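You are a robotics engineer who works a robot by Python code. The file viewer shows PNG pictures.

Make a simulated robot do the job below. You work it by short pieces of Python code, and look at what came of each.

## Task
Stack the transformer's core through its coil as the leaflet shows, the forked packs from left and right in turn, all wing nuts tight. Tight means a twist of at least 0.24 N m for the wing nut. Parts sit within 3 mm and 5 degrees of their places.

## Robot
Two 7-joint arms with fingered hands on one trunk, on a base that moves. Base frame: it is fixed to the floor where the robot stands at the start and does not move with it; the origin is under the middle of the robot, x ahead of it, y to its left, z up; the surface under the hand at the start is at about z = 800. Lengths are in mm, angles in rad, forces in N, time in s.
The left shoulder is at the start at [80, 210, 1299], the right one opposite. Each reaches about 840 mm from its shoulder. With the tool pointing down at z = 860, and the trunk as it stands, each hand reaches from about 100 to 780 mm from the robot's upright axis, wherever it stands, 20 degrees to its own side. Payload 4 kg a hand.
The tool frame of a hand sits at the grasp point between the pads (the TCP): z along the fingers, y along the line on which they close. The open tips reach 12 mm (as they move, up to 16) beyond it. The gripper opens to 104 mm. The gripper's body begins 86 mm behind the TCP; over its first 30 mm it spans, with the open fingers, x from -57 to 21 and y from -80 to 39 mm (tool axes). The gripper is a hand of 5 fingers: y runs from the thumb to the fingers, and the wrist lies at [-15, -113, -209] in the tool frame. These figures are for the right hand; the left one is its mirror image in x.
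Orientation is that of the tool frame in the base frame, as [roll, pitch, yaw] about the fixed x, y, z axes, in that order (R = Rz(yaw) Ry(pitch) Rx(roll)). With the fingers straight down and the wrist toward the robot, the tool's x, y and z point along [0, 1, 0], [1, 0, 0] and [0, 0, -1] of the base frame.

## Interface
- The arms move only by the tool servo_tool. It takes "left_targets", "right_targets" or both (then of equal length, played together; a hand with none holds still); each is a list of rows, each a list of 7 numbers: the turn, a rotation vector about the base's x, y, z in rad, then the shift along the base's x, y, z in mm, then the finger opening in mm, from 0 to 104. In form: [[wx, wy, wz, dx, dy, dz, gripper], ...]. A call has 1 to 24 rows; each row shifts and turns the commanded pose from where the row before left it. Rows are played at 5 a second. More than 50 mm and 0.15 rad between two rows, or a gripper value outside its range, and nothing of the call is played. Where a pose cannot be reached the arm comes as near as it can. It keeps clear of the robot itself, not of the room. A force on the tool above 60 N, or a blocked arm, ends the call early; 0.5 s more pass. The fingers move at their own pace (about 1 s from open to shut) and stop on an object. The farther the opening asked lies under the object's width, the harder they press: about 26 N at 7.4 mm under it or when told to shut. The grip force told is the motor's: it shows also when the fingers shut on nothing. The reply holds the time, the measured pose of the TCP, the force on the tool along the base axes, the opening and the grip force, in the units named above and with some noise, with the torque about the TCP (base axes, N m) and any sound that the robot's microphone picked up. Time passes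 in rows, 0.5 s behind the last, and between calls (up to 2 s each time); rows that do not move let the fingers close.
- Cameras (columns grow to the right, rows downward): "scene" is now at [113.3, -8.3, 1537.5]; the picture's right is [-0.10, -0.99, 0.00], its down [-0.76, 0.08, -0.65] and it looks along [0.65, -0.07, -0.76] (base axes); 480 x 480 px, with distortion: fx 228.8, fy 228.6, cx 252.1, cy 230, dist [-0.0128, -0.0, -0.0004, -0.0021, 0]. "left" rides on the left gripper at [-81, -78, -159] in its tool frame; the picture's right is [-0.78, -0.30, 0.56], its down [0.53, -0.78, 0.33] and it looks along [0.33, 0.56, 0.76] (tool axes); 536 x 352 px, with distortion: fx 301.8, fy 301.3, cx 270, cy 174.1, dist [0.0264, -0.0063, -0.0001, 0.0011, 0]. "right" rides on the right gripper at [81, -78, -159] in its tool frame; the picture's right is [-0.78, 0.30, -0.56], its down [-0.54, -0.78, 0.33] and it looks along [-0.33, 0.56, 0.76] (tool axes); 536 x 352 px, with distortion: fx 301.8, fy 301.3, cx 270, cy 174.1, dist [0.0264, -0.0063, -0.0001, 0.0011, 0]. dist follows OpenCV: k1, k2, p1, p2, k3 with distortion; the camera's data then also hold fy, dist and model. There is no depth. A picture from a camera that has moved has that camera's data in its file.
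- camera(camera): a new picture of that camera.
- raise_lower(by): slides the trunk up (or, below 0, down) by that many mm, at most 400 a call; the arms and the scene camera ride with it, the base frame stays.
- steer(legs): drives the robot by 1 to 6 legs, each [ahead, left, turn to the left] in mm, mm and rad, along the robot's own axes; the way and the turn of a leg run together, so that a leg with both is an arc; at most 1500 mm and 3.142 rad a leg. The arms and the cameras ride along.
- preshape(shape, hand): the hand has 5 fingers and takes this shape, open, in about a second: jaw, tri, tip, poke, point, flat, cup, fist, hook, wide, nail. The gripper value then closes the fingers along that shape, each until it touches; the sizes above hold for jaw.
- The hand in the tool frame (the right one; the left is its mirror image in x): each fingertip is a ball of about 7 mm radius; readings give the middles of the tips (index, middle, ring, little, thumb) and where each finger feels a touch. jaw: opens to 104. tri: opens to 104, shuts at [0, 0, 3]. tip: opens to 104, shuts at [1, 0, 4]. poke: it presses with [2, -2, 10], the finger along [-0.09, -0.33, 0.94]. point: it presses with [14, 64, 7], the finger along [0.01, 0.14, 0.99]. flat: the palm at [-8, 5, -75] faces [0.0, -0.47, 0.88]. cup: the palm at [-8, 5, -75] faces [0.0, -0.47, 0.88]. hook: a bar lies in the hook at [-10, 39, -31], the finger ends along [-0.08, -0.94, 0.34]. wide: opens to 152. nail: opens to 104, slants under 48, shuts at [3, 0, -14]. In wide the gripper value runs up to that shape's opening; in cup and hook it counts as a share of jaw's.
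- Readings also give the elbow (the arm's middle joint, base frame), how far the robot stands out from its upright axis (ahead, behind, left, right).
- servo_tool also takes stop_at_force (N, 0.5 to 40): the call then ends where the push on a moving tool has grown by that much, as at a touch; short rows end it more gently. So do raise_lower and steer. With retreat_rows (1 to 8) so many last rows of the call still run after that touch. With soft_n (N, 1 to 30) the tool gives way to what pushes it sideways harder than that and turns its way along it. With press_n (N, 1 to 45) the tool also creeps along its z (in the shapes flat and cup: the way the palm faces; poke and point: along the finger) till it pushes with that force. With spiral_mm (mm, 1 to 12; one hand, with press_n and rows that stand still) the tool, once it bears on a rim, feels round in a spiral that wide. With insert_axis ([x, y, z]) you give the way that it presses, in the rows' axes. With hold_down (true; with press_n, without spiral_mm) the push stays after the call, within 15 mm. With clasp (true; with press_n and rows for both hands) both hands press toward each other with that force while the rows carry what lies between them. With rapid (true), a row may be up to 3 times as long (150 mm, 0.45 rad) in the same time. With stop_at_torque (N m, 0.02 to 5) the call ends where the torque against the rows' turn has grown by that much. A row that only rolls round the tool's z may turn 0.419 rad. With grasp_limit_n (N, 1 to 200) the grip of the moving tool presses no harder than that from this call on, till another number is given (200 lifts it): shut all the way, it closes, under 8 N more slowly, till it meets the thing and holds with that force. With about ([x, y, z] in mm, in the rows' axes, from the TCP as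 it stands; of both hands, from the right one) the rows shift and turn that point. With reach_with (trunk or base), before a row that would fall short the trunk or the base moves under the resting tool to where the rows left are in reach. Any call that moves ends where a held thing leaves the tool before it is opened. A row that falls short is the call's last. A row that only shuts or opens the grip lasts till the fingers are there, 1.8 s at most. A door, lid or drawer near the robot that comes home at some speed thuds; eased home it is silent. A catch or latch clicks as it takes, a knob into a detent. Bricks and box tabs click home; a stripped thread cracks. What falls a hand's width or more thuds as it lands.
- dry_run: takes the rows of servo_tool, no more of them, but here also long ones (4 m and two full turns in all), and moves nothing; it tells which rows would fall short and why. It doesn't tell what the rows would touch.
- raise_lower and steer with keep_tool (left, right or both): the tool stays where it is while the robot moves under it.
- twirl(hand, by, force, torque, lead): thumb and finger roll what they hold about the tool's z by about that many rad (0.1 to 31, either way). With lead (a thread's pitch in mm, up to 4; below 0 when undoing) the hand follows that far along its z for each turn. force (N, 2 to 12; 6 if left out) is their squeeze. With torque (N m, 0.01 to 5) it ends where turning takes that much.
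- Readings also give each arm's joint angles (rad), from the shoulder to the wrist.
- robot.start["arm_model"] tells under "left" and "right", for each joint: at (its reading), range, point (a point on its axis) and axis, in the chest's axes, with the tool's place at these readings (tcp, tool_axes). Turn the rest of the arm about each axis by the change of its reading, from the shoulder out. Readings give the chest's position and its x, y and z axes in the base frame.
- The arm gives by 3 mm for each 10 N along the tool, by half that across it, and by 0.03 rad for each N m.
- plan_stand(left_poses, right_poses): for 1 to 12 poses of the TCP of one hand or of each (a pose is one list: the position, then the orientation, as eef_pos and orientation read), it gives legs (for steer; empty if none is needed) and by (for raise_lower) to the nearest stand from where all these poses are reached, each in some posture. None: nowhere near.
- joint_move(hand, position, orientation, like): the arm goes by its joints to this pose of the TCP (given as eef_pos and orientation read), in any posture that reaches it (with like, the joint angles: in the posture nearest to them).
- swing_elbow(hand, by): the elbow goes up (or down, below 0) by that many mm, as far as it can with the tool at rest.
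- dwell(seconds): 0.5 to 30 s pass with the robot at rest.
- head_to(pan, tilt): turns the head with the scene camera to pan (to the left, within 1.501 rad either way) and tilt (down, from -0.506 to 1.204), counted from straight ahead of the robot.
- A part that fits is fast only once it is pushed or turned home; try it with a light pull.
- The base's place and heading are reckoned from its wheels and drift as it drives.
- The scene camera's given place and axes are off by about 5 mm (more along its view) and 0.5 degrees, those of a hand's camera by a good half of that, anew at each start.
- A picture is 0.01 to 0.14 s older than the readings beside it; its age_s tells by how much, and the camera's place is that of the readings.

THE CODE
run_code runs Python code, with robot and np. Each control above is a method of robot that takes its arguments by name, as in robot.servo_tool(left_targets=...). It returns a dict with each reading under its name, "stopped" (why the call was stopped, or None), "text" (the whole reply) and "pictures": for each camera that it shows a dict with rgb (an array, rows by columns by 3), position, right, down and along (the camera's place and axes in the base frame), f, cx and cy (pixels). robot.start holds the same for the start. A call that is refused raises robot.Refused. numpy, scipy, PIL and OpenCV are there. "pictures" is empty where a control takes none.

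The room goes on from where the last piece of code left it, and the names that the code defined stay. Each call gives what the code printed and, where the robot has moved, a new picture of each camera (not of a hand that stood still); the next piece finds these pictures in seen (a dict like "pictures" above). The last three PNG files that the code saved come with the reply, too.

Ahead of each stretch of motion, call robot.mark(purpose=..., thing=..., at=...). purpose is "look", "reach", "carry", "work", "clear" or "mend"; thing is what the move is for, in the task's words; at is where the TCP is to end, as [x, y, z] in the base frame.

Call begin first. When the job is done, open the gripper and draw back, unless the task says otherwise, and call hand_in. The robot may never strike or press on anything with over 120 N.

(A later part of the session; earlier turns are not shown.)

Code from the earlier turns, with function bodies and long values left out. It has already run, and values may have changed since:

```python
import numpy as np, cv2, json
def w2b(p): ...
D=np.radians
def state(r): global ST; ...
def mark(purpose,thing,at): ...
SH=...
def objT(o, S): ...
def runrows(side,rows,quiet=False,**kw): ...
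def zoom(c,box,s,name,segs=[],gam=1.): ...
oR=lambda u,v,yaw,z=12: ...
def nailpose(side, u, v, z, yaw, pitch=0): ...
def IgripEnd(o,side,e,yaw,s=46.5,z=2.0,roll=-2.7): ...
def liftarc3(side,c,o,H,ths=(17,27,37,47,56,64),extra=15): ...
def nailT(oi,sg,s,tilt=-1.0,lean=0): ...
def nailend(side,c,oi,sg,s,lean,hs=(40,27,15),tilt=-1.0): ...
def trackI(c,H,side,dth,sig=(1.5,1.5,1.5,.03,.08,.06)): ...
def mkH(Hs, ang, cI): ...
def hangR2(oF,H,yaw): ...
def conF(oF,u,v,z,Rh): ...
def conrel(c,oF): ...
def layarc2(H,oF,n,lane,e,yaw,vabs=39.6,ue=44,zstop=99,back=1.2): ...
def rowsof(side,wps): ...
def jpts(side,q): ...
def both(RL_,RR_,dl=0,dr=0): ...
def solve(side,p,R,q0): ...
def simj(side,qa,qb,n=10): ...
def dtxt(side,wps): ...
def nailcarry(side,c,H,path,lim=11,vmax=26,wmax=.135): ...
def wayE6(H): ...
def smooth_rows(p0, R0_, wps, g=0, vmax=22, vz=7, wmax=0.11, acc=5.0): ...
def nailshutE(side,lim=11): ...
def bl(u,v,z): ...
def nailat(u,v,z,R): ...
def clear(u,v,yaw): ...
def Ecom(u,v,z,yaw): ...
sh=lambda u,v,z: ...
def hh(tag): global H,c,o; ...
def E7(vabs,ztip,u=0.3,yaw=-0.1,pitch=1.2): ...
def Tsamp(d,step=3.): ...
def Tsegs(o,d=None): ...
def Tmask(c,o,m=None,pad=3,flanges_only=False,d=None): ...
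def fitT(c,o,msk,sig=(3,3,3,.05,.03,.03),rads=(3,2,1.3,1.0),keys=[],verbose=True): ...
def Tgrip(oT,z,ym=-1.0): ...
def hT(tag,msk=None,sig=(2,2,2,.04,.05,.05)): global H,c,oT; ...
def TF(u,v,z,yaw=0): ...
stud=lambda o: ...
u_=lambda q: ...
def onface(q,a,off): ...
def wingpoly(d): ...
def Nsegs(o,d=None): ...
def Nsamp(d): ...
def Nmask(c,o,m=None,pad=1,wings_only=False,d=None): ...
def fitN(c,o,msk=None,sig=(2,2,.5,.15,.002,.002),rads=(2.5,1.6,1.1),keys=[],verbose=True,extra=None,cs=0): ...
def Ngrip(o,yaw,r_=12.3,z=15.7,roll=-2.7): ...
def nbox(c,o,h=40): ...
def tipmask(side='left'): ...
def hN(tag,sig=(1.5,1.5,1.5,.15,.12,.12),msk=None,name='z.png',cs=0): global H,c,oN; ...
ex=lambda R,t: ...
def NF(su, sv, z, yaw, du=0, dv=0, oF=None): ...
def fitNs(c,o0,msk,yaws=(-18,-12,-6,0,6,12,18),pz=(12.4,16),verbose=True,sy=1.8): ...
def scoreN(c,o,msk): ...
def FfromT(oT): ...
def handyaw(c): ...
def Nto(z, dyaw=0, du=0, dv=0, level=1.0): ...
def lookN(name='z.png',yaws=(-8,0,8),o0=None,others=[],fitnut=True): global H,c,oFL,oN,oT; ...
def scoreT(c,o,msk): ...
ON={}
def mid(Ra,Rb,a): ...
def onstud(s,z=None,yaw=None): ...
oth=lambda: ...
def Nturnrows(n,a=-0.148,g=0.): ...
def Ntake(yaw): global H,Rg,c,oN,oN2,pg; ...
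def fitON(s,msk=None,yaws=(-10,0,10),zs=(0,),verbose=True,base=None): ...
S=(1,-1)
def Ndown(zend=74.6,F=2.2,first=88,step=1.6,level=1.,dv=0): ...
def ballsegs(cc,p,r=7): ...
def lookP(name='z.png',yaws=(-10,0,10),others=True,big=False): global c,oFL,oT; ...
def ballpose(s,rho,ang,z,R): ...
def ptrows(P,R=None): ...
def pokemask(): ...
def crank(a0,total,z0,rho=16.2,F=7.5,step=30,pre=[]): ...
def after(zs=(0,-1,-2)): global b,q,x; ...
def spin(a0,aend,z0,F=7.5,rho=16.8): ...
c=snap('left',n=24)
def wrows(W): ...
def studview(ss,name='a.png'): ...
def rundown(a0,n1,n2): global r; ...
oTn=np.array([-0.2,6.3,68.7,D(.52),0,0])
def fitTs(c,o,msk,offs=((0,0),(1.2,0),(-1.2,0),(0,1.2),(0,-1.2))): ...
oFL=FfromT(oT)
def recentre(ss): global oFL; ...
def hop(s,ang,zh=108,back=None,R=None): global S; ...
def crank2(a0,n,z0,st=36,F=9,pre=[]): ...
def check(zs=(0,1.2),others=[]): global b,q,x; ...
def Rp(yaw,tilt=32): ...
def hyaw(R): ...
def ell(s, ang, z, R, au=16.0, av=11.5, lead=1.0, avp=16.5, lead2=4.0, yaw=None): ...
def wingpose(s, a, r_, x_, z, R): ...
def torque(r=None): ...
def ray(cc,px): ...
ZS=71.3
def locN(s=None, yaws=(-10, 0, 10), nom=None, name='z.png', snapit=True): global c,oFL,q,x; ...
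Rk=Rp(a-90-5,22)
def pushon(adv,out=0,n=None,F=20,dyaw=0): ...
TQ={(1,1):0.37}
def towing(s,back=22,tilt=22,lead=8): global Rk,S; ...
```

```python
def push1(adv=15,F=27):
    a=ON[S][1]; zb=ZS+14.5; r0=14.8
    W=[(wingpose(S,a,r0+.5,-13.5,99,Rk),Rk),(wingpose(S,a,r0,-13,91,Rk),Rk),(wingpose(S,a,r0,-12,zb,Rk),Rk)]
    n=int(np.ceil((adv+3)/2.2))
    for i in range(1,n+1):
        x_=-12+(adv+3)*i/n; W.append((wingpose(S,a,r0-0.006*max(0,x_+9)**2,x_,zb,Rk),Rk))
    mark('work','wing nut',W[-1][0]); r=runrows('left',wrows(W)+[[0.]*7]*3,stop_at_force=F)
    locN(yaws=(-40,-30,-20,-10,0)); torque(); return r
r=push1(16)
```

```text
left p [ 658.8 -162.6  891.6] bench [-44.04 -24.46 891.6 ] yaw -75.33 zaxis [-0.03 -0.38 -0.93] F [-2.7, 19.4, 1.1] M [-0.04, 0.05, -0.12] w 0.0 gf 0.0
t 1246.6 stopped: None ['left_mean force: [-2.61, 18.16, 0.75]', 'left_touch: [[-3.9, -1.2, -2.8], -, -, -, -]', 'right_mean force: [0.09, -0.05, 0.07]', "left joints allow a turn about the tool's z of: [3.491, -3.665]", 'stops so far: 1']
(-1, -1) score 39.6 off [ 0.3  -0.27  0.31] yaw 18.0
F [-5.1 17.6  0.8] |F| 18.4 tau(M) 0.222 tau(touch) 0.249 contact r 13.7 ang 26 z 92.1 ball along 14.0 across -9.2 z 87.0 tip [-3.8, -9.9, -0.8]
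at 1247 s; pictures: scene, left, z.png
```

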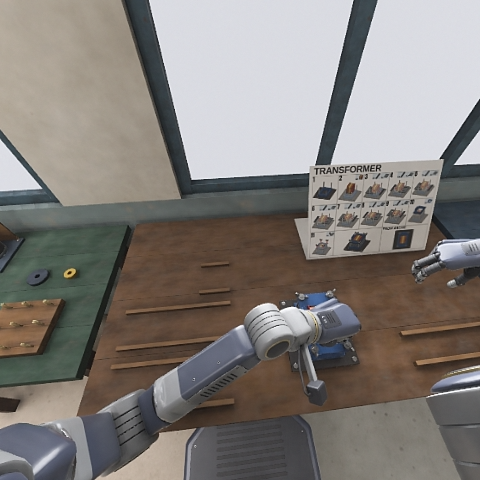

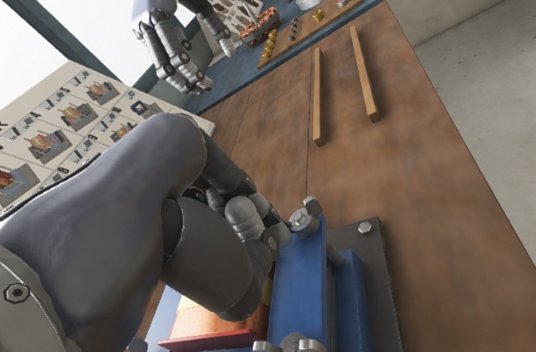

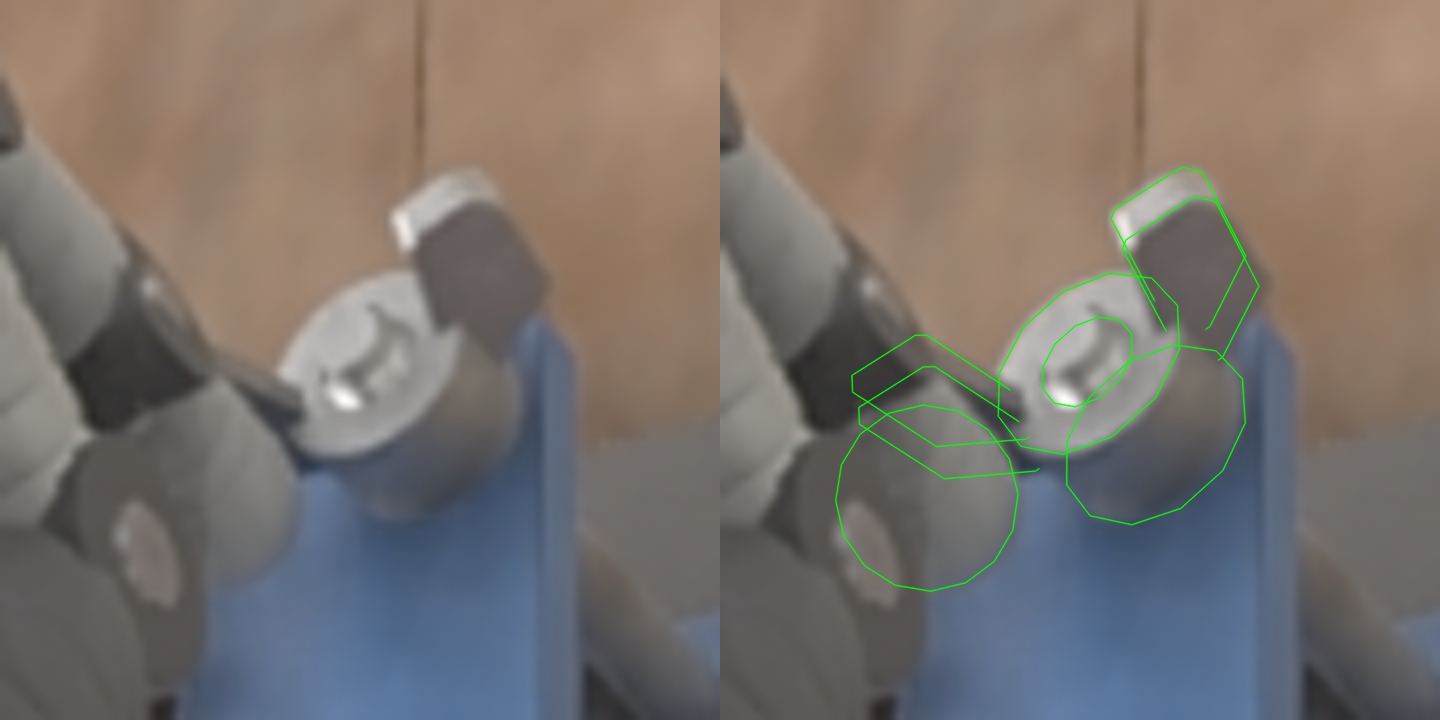

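```python
def pushon(adv,out=0,n=None,F=16,dyaw=0,down=0):
    a=D(ON[S][1]); RF,tF=objT(oFL,SH); w=RF@np.array([np.cos(a),np.sin(a),0]); t_=RF@np.array([np.sin(a),-np.cos(a),0]); n=n or int(np.ceil(abs(adv)/1.8)); k=min(n,3)
    rows=[[0.,0.,float(D(dyaw)/n),*map(float,t_*adv/n+(w*out/k if i<k else 0)-np.array([0,0,down/n])),0.] for i in range(n)]
    mark('work','wing nut',c['hp']+t_*adv+w*out)
    r=runrows('left',rows+[[0.]*7]*3,stop_at_force=F)
    locN(yaws=(-20,-10,0)); torque(); return r
r=pushon(7,0,down=1.5)
```

```text
left p [ 659.3 -164.4  890.1] bench [-43.28 -26.16 890.1 ] yaw -75.5 zaxis [-0.04 -0.37 -0.93] F [-4.5, 29.7, 2.3] M [0.03, 0.03, -0.21] w 0.0 gf 0.1
t 1248.1 stopped: None ['left_mean force: [-3.79, 29.34, 2.22]', 'left_touch: [[-7.1, -2.1, 0.7], -, -, -, -]', 'right_mean force: [-0.49, -0.02, -0.3]', "left joints allow a turn about the tool's z of: [3.316, -3.665]", 'stops so far: 1']
(-1, -1) score 40.7 off [-0.25 -1.03  0.28] yaw 10.0
F [-7.8 28.5  2.2] |F| 29.7 tau(M) 0.351 tau(touch) 0.307 contact r 10.4 ang 20 z 88.7 ball along 13.1 across -9.0 z 87.7 tip [-3.9, -8.9, -1.2]
at 1248 s; pictures: scene, z.png
```

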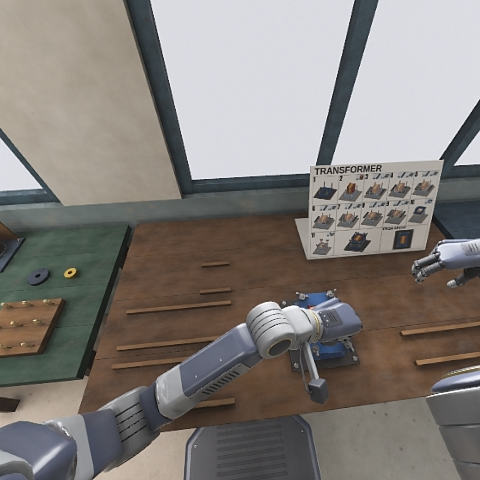

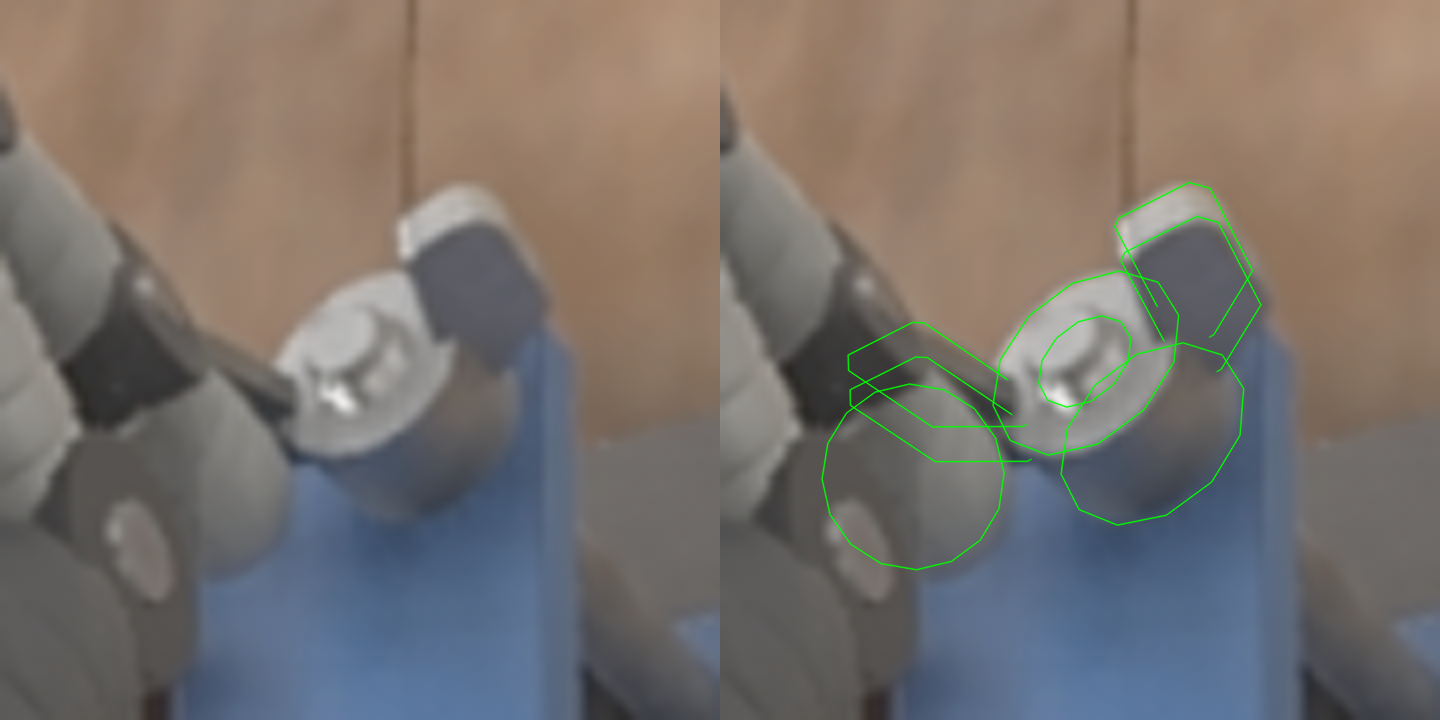

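```python
TQ[(-1,-1)]=0.35
def towing(s,back=26,tilt=22,lead=8):
    global S,Rk
    a=D(ON[S][1]); RF,tF=objT(oFL,SH); t_=RF@np.array([np.sin(a),-np.cos(a),0]); p0=c['hp']; R0=c['hR']; give=-0.36*np.array(ST.get('left_mean force',ST['left_ft_force']),float)
    rows=[[0.,0.,0.,*map(float,-t_*back*k),0.] for k in (.5,.5)]; p1=p0+give-t_*back   # the arm's own give comes back too
    S=s; a2=ON[s][1]; Rk=Rp(a2-90-lead,tilt); pt=wingpose(s,a2,14.8,-14,105,Rk); pa=p1.copy(); pa[2]=pt[2]+4
    rows+=smooth_rows(p1,R0,[(pa,R0),(pt,Rk)],0.,vmax=26,vz=12,acc=10.,wmax=.135)
    t=robot.dry_run(left_targets=rows)['text']; print(t[:22],np.array([w2b(p) for p in p0+give+np.cumsum(np.array(rows)[:,3:6],0)]).round(0).tolist())
    if not t.startswith('every'): print(t); return
    mark('reach','wing nut',wingpose(s,a2,14.8,-11,ZS+15,Rk)); return runrows('left',rows)
r=towing((-1,1))
locN(); torque()
for s in ON:
    if s!=S: fitON(s,pokemask(),yaws=(-6,0,6))
zoom(c,(0,0,536,352),2,'l.png',sum([Nsegs(onstud(s,ZS)) for s in ON],[]),gam=.8)
```

```text
every row is in reach
 [[-43.0, -26.0, 890.0], [-45.0, -13.0, 890.0], [-45.0, -13.0, 895.0], [-45.0, -13.0, 906.0], [-45.0, -5.0, 911.0], [-44.0, 12.0, 911.0], [-44.0, 30.0, 910.0], [-43.0, 48.0, 909.0], [-42.0, 57.0, 909.0]]
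left p [673.1 -81.9 908. ] bench [-41.96  57.47 908.  ] yaw -102.09 zaxis [-0.2  -0.34 -0.92] F [-0.3, 0.1, 0.7] M [-0.01, -0.02, 0.03] w 0.0 gf 0.0
t 1250.4 stopped: None ["left joints allow a turn about the tool's z of: [2.967, -2.094]", 'stops so far: 1']
(-1, 1) score 38.5 off [-0.26 -0.46 -0.01] yaw -2.7
F [-0.3  0.1  0.7] |F| 0.8 tau(M) 0.035 ball along 16.3 across -11.5 z 104.5 tip [-2.0, 0.2, 3.0]
(1, 1) score 42.0 off [-0.02 -0.13 71.69] yaw 65.9
(-1, -1) score 41.4 off [ 0.23 -0.09 71.21] yaw 9.8
(1, -1) score 0.0 off [ 0. -0. 72.] yaw 107.2
at 1250 s; pictures: scene, right, left, z.png, l.png
```

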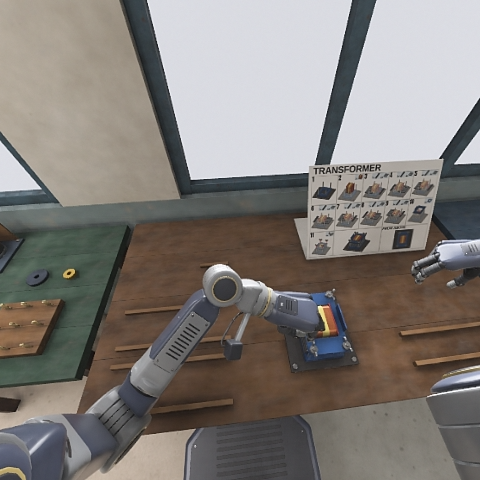

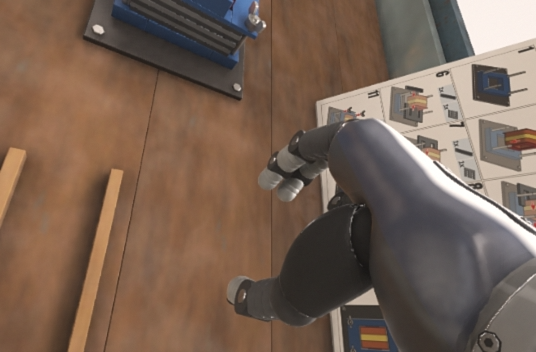

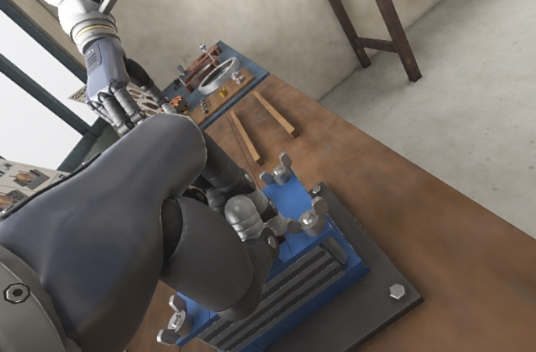

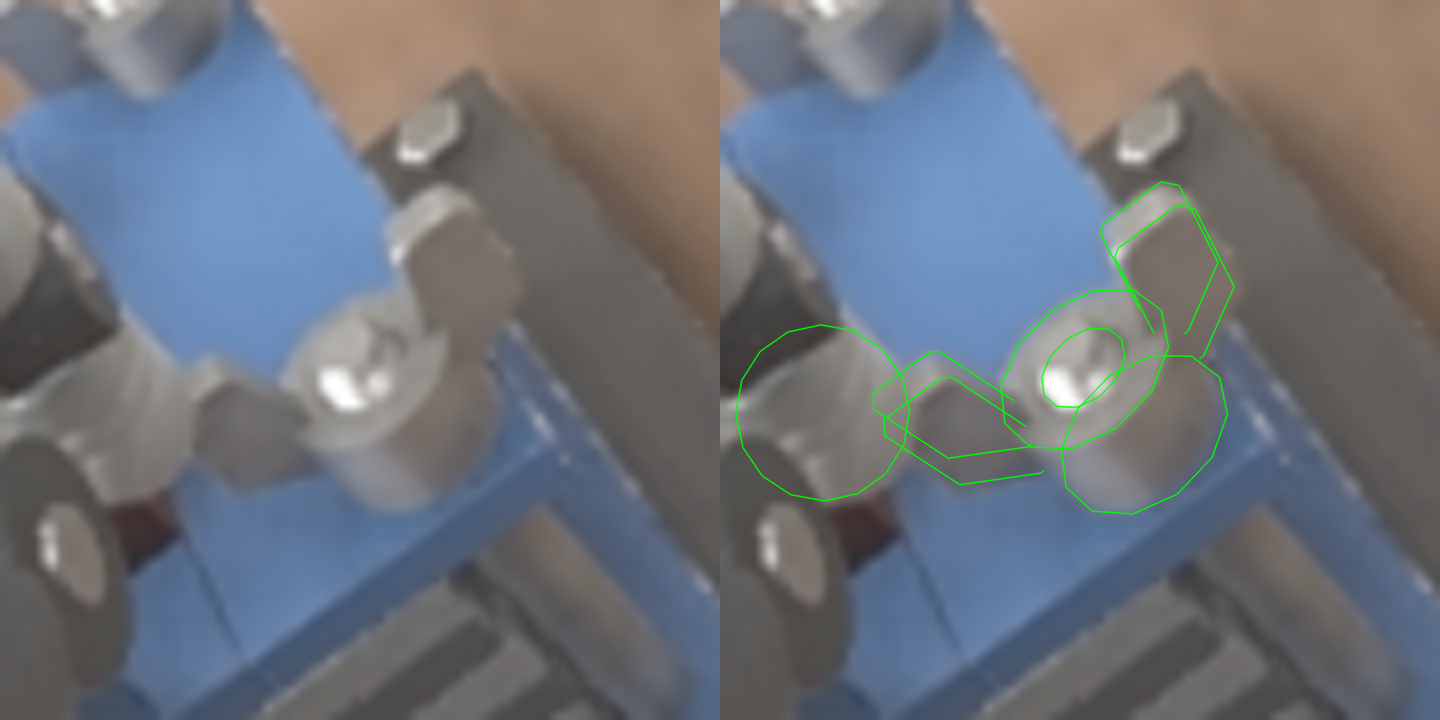

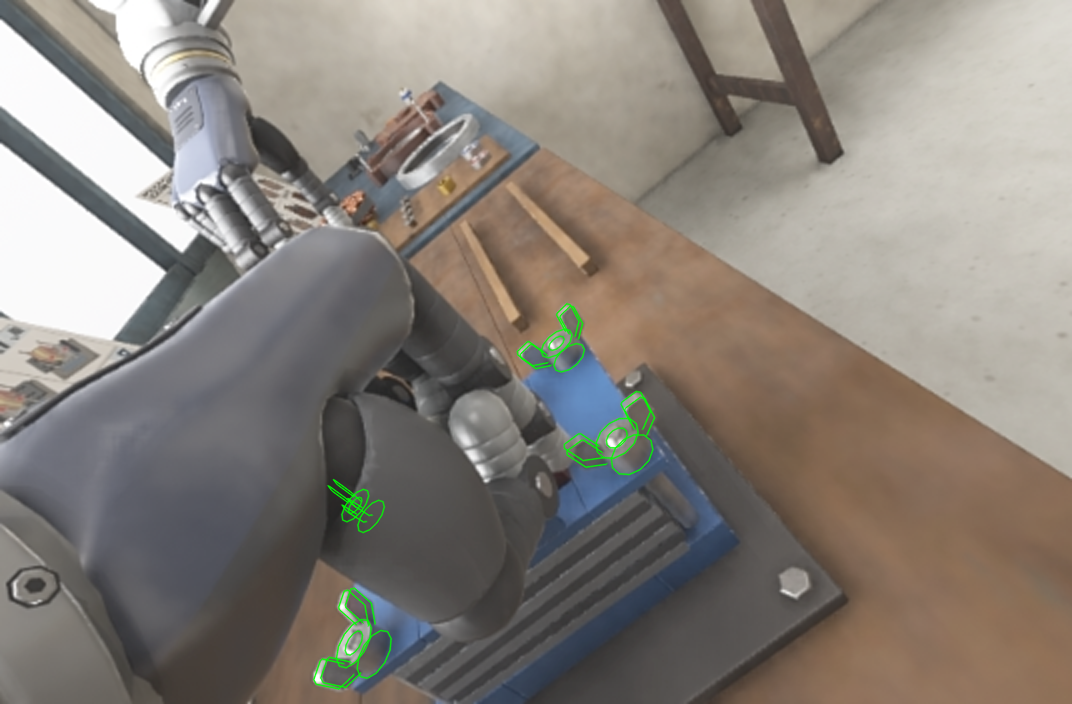

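```python
def push1(adv=23,F=35):
    a=ON[S][1]; zb=ZS+14.5; r0=15.
    W=[(wingpose(S,a,r0+.3,-13.5,98,Rk),Rk),(wingpose(S,a,r0,-13,91,Rk),Rk),(wingpose(S,a,r0,-12,zb,Rk),Rk)]
    n=int(np.ceil((adv+3)/2.4))
    for i in range(1,n+1):
        x_=-12+(adv+3)*i/n; W.append((wingpose(S,a,r0-0.0045*max(0,x_+9)**2,x_,zb-0.06*max(0,x_+9),Rk),Rk))
    mark('work','wing nut',W[-1][0]); r=runrows('left',wrows(W)+[[0.]*7]*3,stop_at_force=F)
    locN(yaws=(-40,-30,-20,-10,0)); torque(); return r
r=push1(23)
```

```text
left p [669.1 -98.7 888.3] bench [-43.4   40.27 888.3 ] yaw -101.98 zaxis [-0.2  -0.32 -0.93] F [5.7, 18.9, 3.1] M [0.03, 0.0, -0.15] w 0.0 gf 0.0
t 1254.4 stopped: None ['left_mean force: [5.55, 17.65, 2.8]', 'left_touch: [[-7.1, 0.1, 2.2], -, -, -, -]', 'right_mean force: [0.07, -0.08, -0.32]', "left joints allow a turn about the tool's z of: [2.793, -2.269]", 'stops so far: 1']
(-1, 1) score 28.8 off [-0.36  0.08 -0.36] yaw -34.0
F [ 3.  18.2  2.8] |F| 18.7 tau(M) 0.223 tau(touch) 0.211 contact r 12.0 ang -28 z 86.6 ball along 12.1 across -9.8 z 86.5 tip [-4.0, -7.3, -0.8]
at 1254 s; pictures: scene, left, z.png
```

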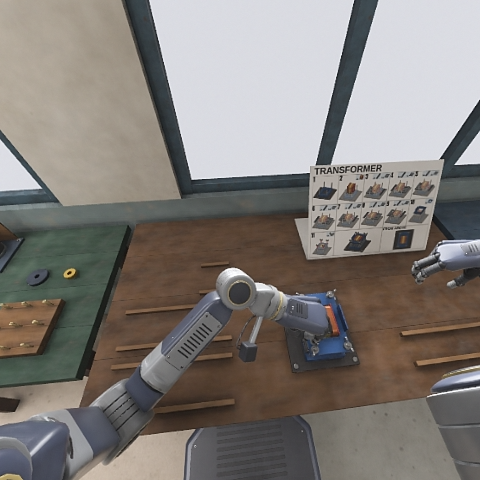

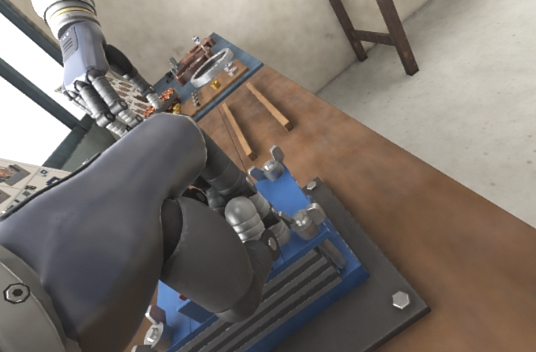

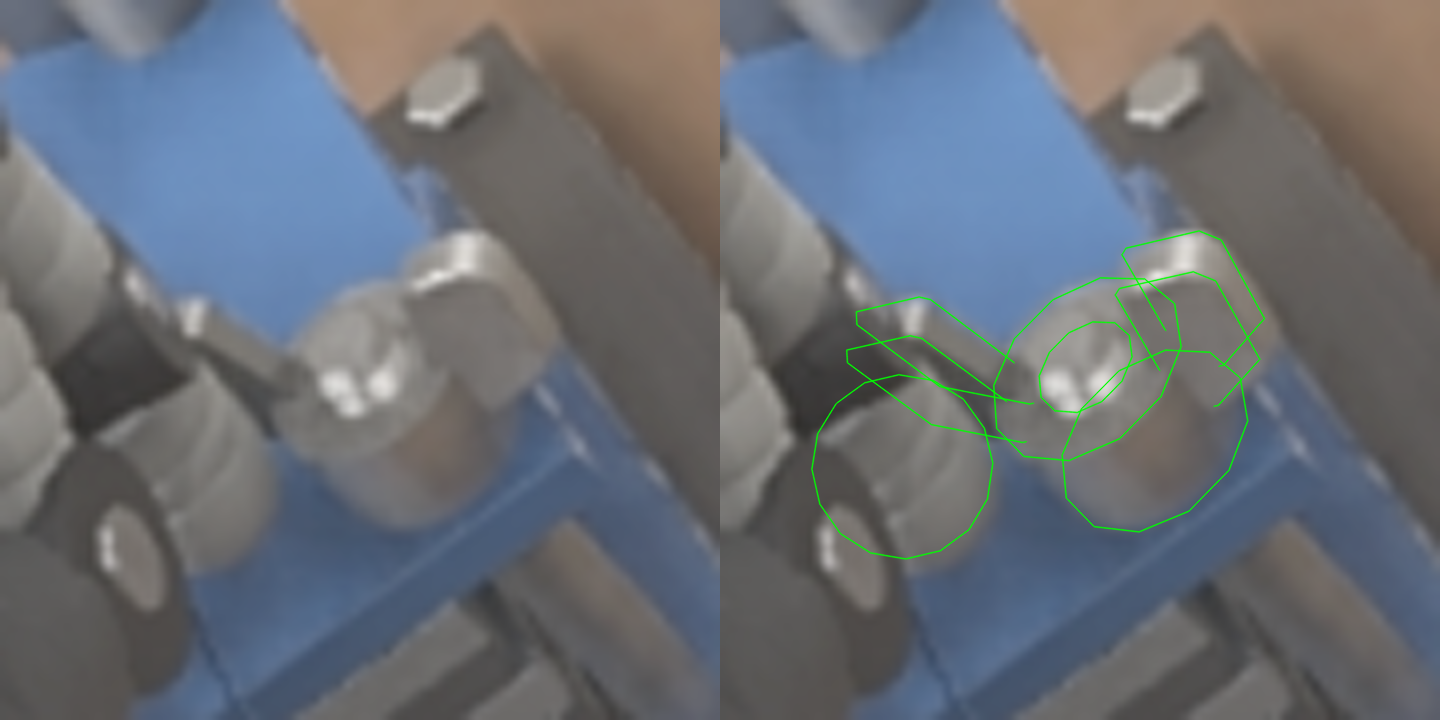

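```python
r=pushon(9,-2.5,dyaw=-24,down=.5,F=18)
```

```text
left p [ 666.1 -103.7  889.1] bench [-45.62  34.87 889.1 ] yaw -126.0 zaxis [-0.31 -0.21 -0.93] F [17.2, 20.4, 2.4] M [0.05, -0.03, -0.16] w 0.0 gf 0.0
t 1256.2 stopped: None ['left_mean force: [17.09, 20.81, 3.07]', 'left_touch: [[-7.6, -1.1, 2.3], -, -, -, -]', 'right_mean force: [0.29, 0.39, -0.06]', "left joints allow a turn about the tool's z of: [2.094, -3.491]", 'stops so far: 1']
(-1, 1) score 31.3 off [-0.13  0.88 -0.36] yaw -45.9
F [14.  23.   3.1] |F| 27.1 tau(M) 0.398 tau(touch) 0.310 contact r 11.5 ang -32 z 86.1 ball along 13.7 across -9.3 z 85.9 tip [-4.2, -6.7, 0.0]
at 1256 s; pictures: scene, left, z.png
```

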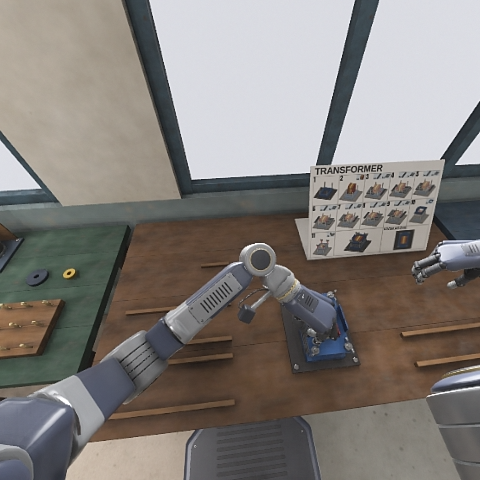

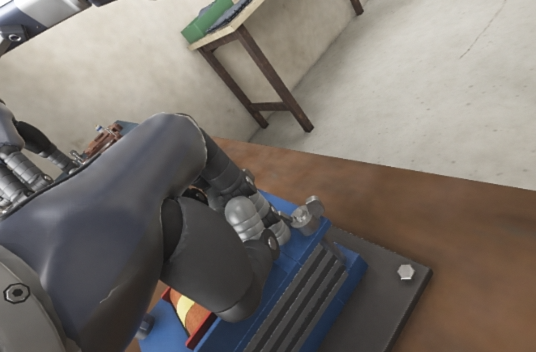

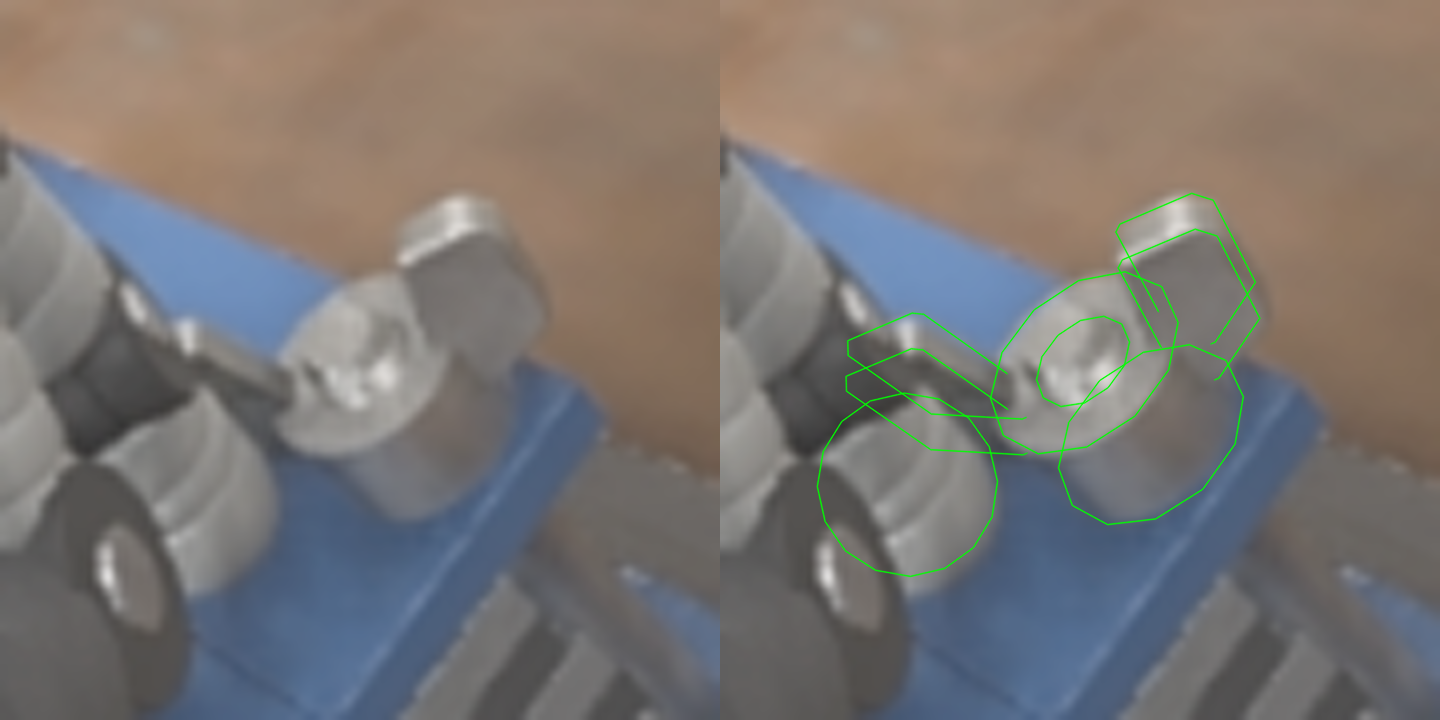

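```python
TQ[(-1,1)]=0.35; ON[(1,-1)]=[ZS,113.2]
r=towing((1,-1),back=22,tilt=20,lead=6)
locN(); torque()
for s in ON:
    if s!=S: fitON(s,pokemask(),yaws=(-6,0,6))
zoom(c,(0,0,536,352),2,'l.png',sum([Nsegs(onstud(s,ZS)) for s in ON],[]),gam=.8)
```

```text
every row is in reach
 [[-43.0, 33.0, 887.0], [-35.0, 41.0, 887.0], [-35.0, 41.0, 899.0], [-35.0, 41.0, 911.0], [-31.0, 38.0, 912.0], [-27.0, 35.0, 912.0], [-23.0, 32.0, 911.0], [-19.0, 29.0, 911.0], [-15.0, 26.0, 911.0], [-11.0, 23.0, 911.0], [-7.0, 20.0, 911.0], [-3.0, 17.0, 910.0], [1.0, 14.0, 910.0], [5.0, 10.0, 910.0], [9.0, 7.0, 910.0], [13.0, 4.0, 909.0], [17.0, 1.0, 909.0], [21.0, -2.0, 909.0], [25.0, -5.0, 909.0], [29.0, -8.0, 909.0], [33.0, -11.0, 908.0], [37.0, -14.0, 908.0], [41.0, -17.0, 908.0]]
left p [ 742.3 -169.4  907.5] bench [ 39.54 -18.7  907.5 ] yaw 17.13 zaxis [ 0.35 -0.02 -0.94] F [0.0, -0.4, -0.4] M [0.0, 0.03, -0.01] w 0.0 gf 0.0
t 1261.3 stopped: None ["left joints allow a turn about the tool's z of: [4.363, -1.396]", 'stops so far: 1']
(1, -1) score 48.1 off [-0.12 -0.8   0.01] yaw 113.6
F [ 0.1 -0.4 -0.4] |F| 0.6 tau(M) -0.001 ball along 18.7 across -16.1 z 104.0 tip [-1.1, 0.9, 2.6]
(1, 1) score 0.0 off [ 0.   0.  71.3] yaw 59.3
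(-1, 1) score 0.0 off [-0.   0.  71.3] yaw -51.9
(-1, -1) score 0.0 off [-0.  -0.  71.3] yaw 4.0
at 1261 s; pictures: scene, left, z.png, l.png
```

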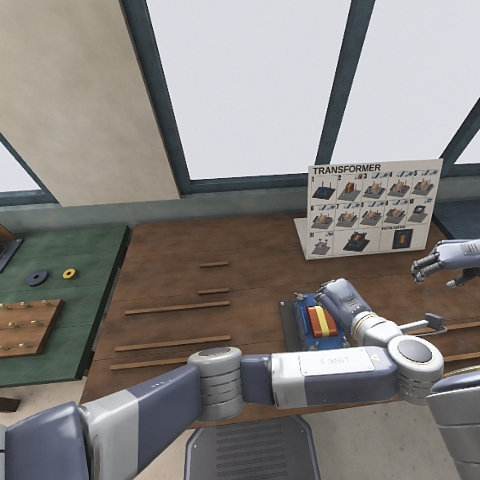

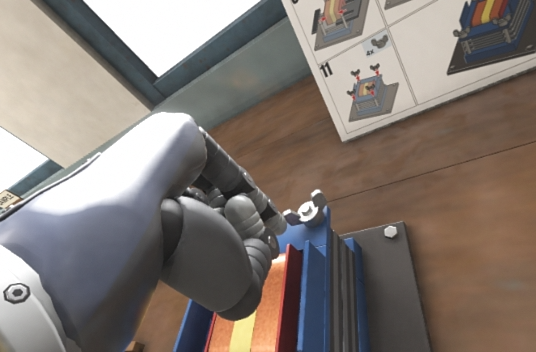

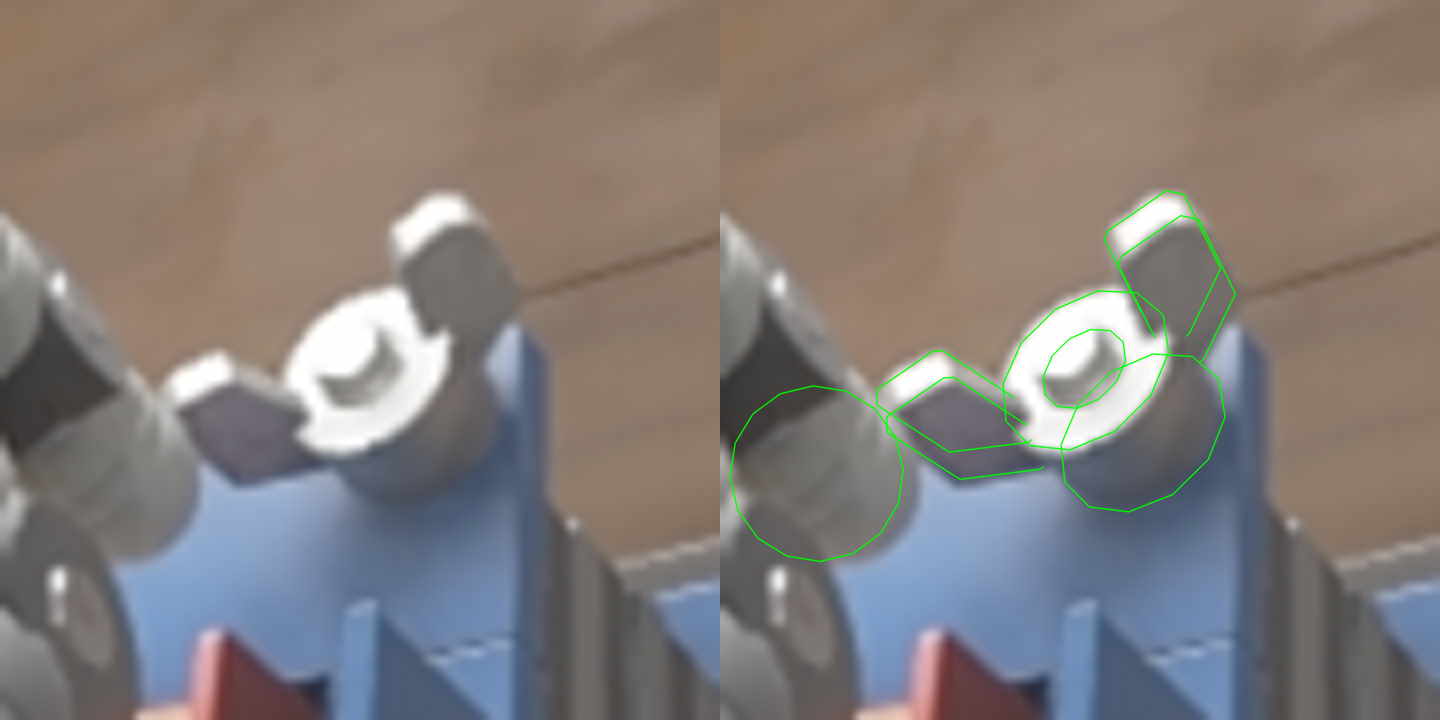

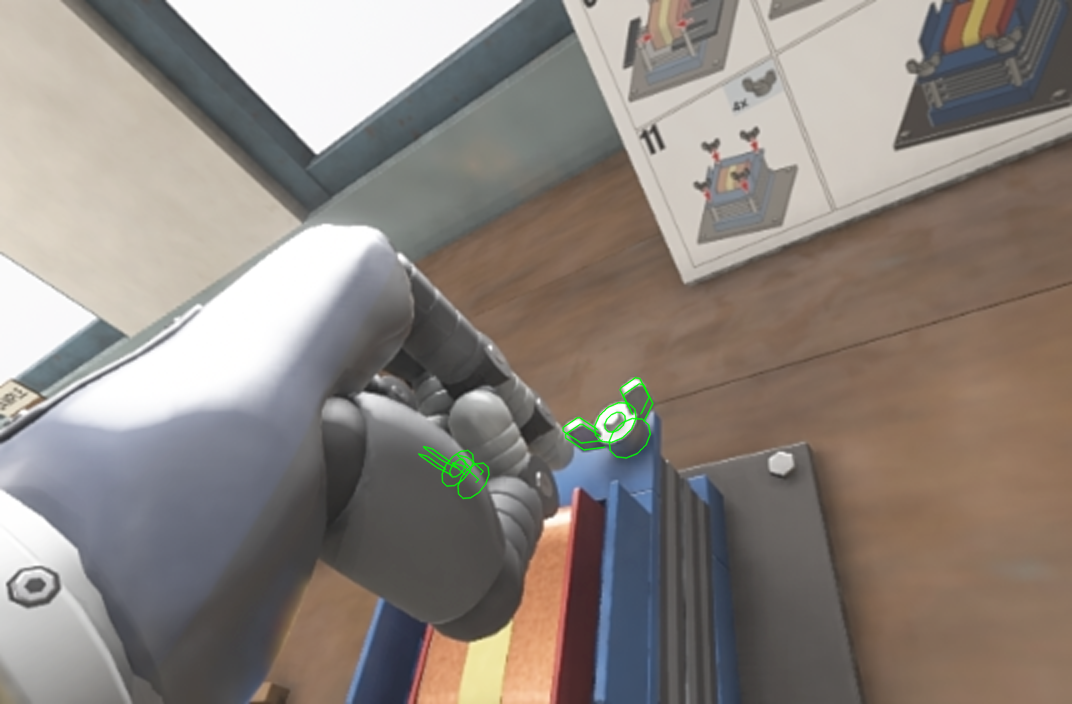

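```python
a=ON[S][1]; zb=ZS+15; y0=a-96
W=[(wingpose(S,a,12.3,-12.3,98,Rk),Rk),(wingpose(S,a,12,-12.2,91,Rk),Rk),(wingpose(S,a,12.8,-11,zb,Rk),Rk)]
for i in range(1,9):
    R_=Rp(y0-32*i/8,20+2*i/8); W.append((wingpose(S,a-7.5*i,13.8,-9,zb-.1*i,R_),R_))
Rk=R_; mark('work','wing nut',W[-1][0]); r=runrows('left',wrows(W)+[[0.]*7]*3,stop_at_force=30)
locN(yaws=(-70,-60,-50,-40,-30,-20,-10,0)); torque()
```

```text
left p [ 763.8 -163.5  889.1] bench [ 59.92  -9.65 889.1 ] yaw -15.03 zaxis [ 0.31 -0.21 -0.93] F [-7.0, 3.1, 0.5] M [-0.01, -0.02, -0.02] w 0.0 gf 0.0
t 1264.8 stopped: None ['left_mean force: [-7.23, 2.42, 0.41]', 'left_touch: [[-2.9, 4.0, 1.7], -, -, -, -]', 'right_mean force: [0.43, -0.18, 0.01]', "left joints allow a turn about the tool's z of: [4.363, -2.269]", 'stops so far: 1']
(1, -1) score 40.8 off [ 0.55 -0.31  1.36] yaw 83.5
F [-7.5  1.4  0.4] |F| 7.6 tau(M) 0.135 tau(touch) 0.118 contact r 15.6 ang 87 z 88.1 ball along 16.4 across -7.5 z 85.2 tip [-3.1, -3.2, 1.9]
at 1265 s; pictures: scene, left, z.png
```

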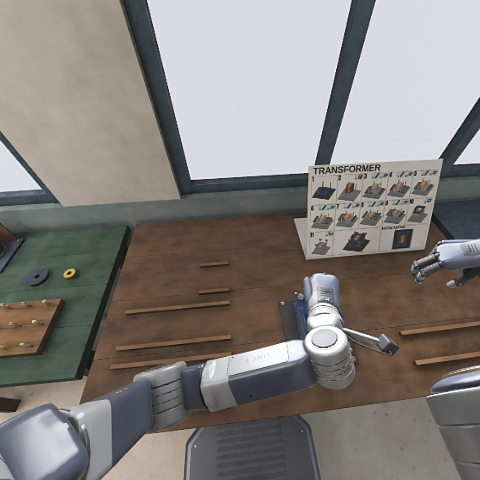

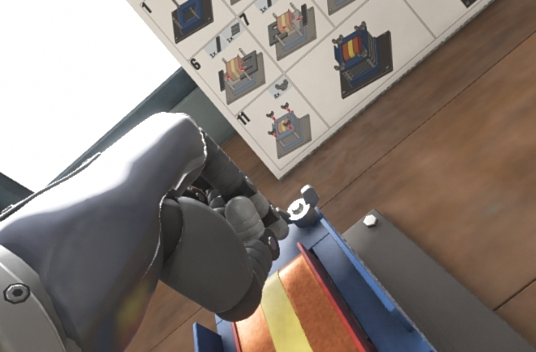

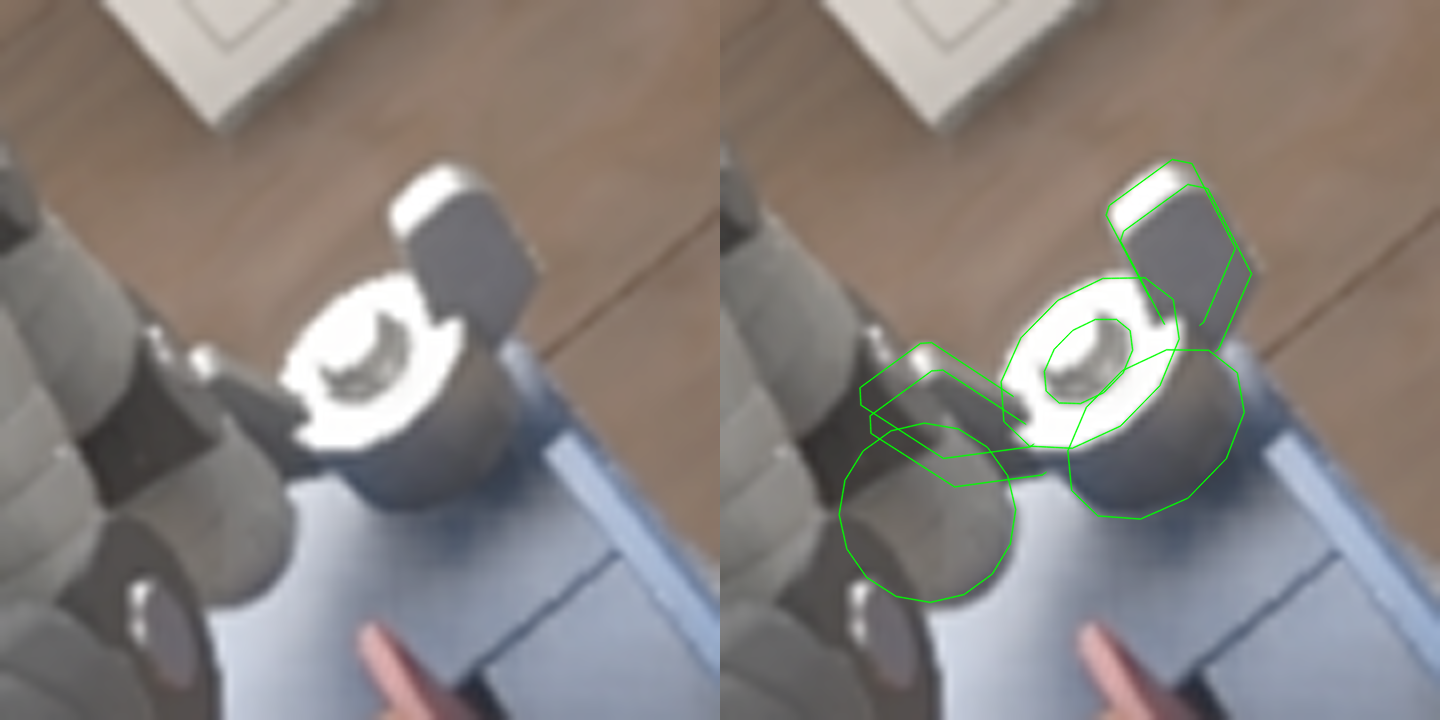

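```python
r=pushon(16,-3.5,dyaw=-12,down=.5,F=28,n=7)
```

```text
left p [ 772.6 -165.9  889.6] bench [ 68.98 -10.71 889.6 ] yaw -27.28 zaxis [ 0.26 -0.27 -0.93] F [-17.8, 15.7, 0.4] M [0.03, 0.04, -0.14] w 0.0 gf 0.0
t 1267.3 stopped: None ['left_mean force: [-16.21, 14.85, 0.87]', 'left_touch: [[-6.9, -0.6, 2.6], -, -, -, -]', 'right_mean force: [-0.01, 0.1, 0.04]', "left joints allow a turn about the tool's z of: [4.014, -2.443]", 'stops so far: 1']
(1, -1) score 45.0 off [-0.57 -1.16  0.6 ] yaw 61.2
F [-18.1  12.5   0.9] |F| 22.0 tau(M) 0.293 tau(touch) 0.248 contact r 11.7 ang 70 z 87.2 ball along 14.6 across -8.9 z 88.0 tip [-3.9, -6.8, -0.9]
at 1267 s; pictures: scene, right, left, z.png
```

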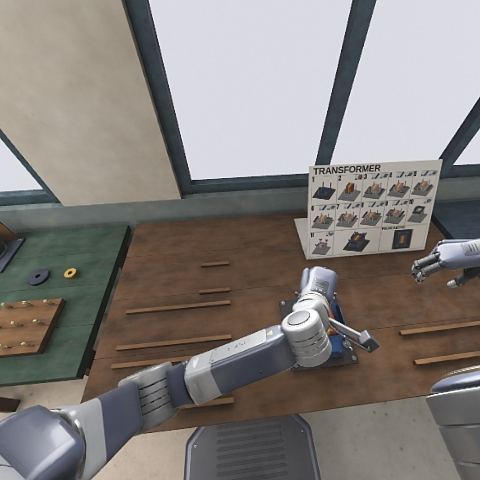

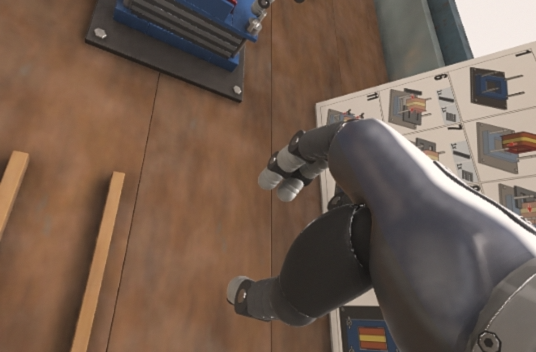

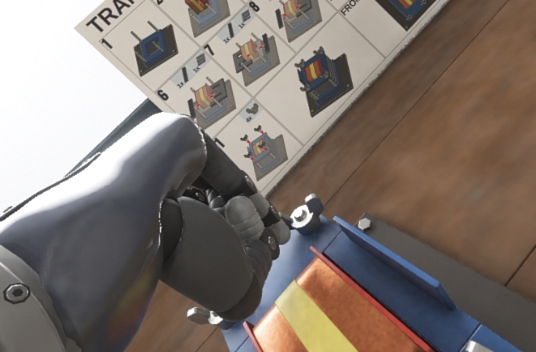

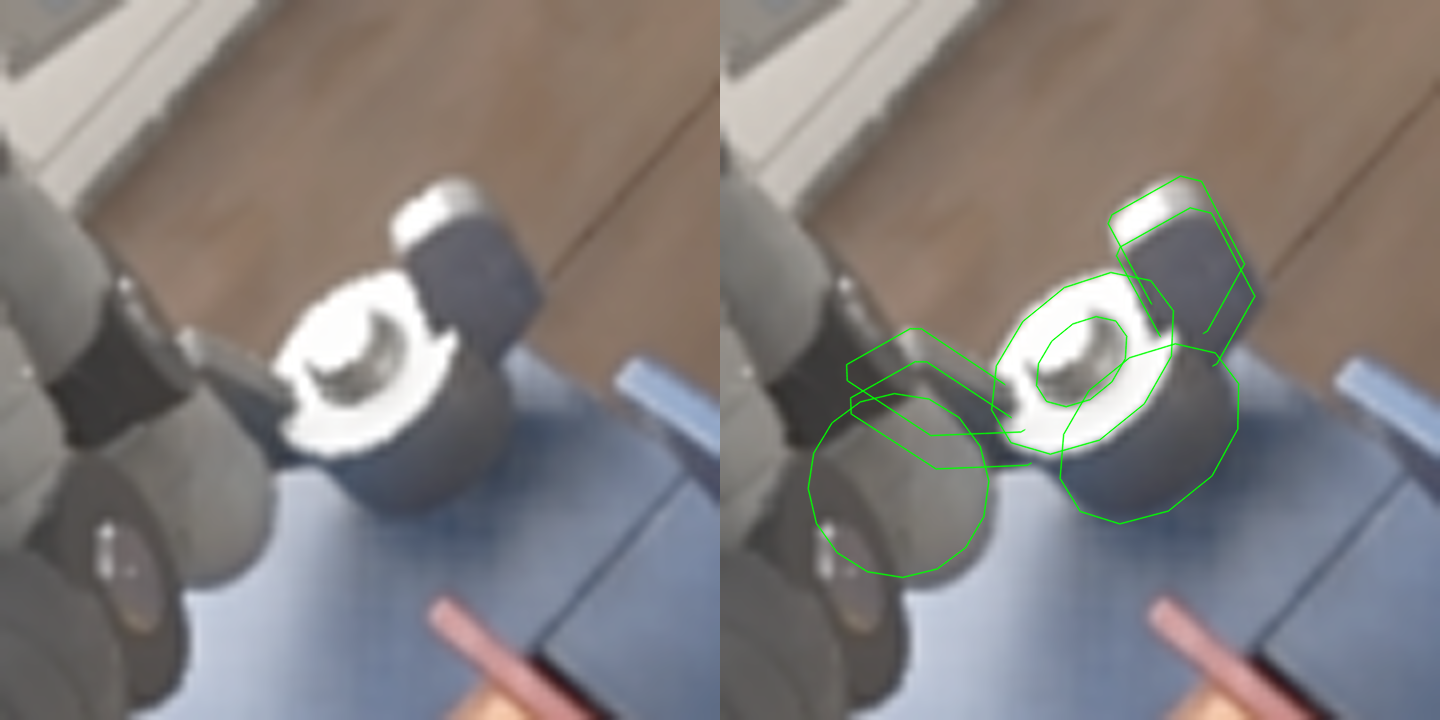

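```python
r=pushon(7.5,-1,dyaw=-12,down=1,F=15)
```

```text
left p [ 777.5 -169.9  890.4] bench [ 74.42 -13.94 890.4 ] yaw -39.29 zaxis [ 0.2  -0.32 -0.93] F [-17.0, 19.5, 1.9] M [-0.06, -0.04, -0.1] w 0.0 gf 0.1
t 1269.2 stopped: None ['left_mean force: [-17.58, 19.87, 2.4]', 'left_touch: [[-5.1, 0.5, -2.7], -, -, -, -]', 'right_mean force: [0.34, 0.5, 0.14]', "left joints allow a turn about the tool's z of: [3.665, -2.793]", 'stops so far: 1']
(1, -1) score 42.1 off [ 0.44 -1.14  0.89] yaw 46.9
F [-20.2  17.2   2.4] |F| 26.6 tau(M) 0.444 tau(touch) 0.374 contact r 14.1 ang 51 z 92.5 ball along 14.6 across -9.3 z 88.7 tip [-4.1, -8.6, -2.3]
at 1269 s; pictures: scene, left, z.png
```

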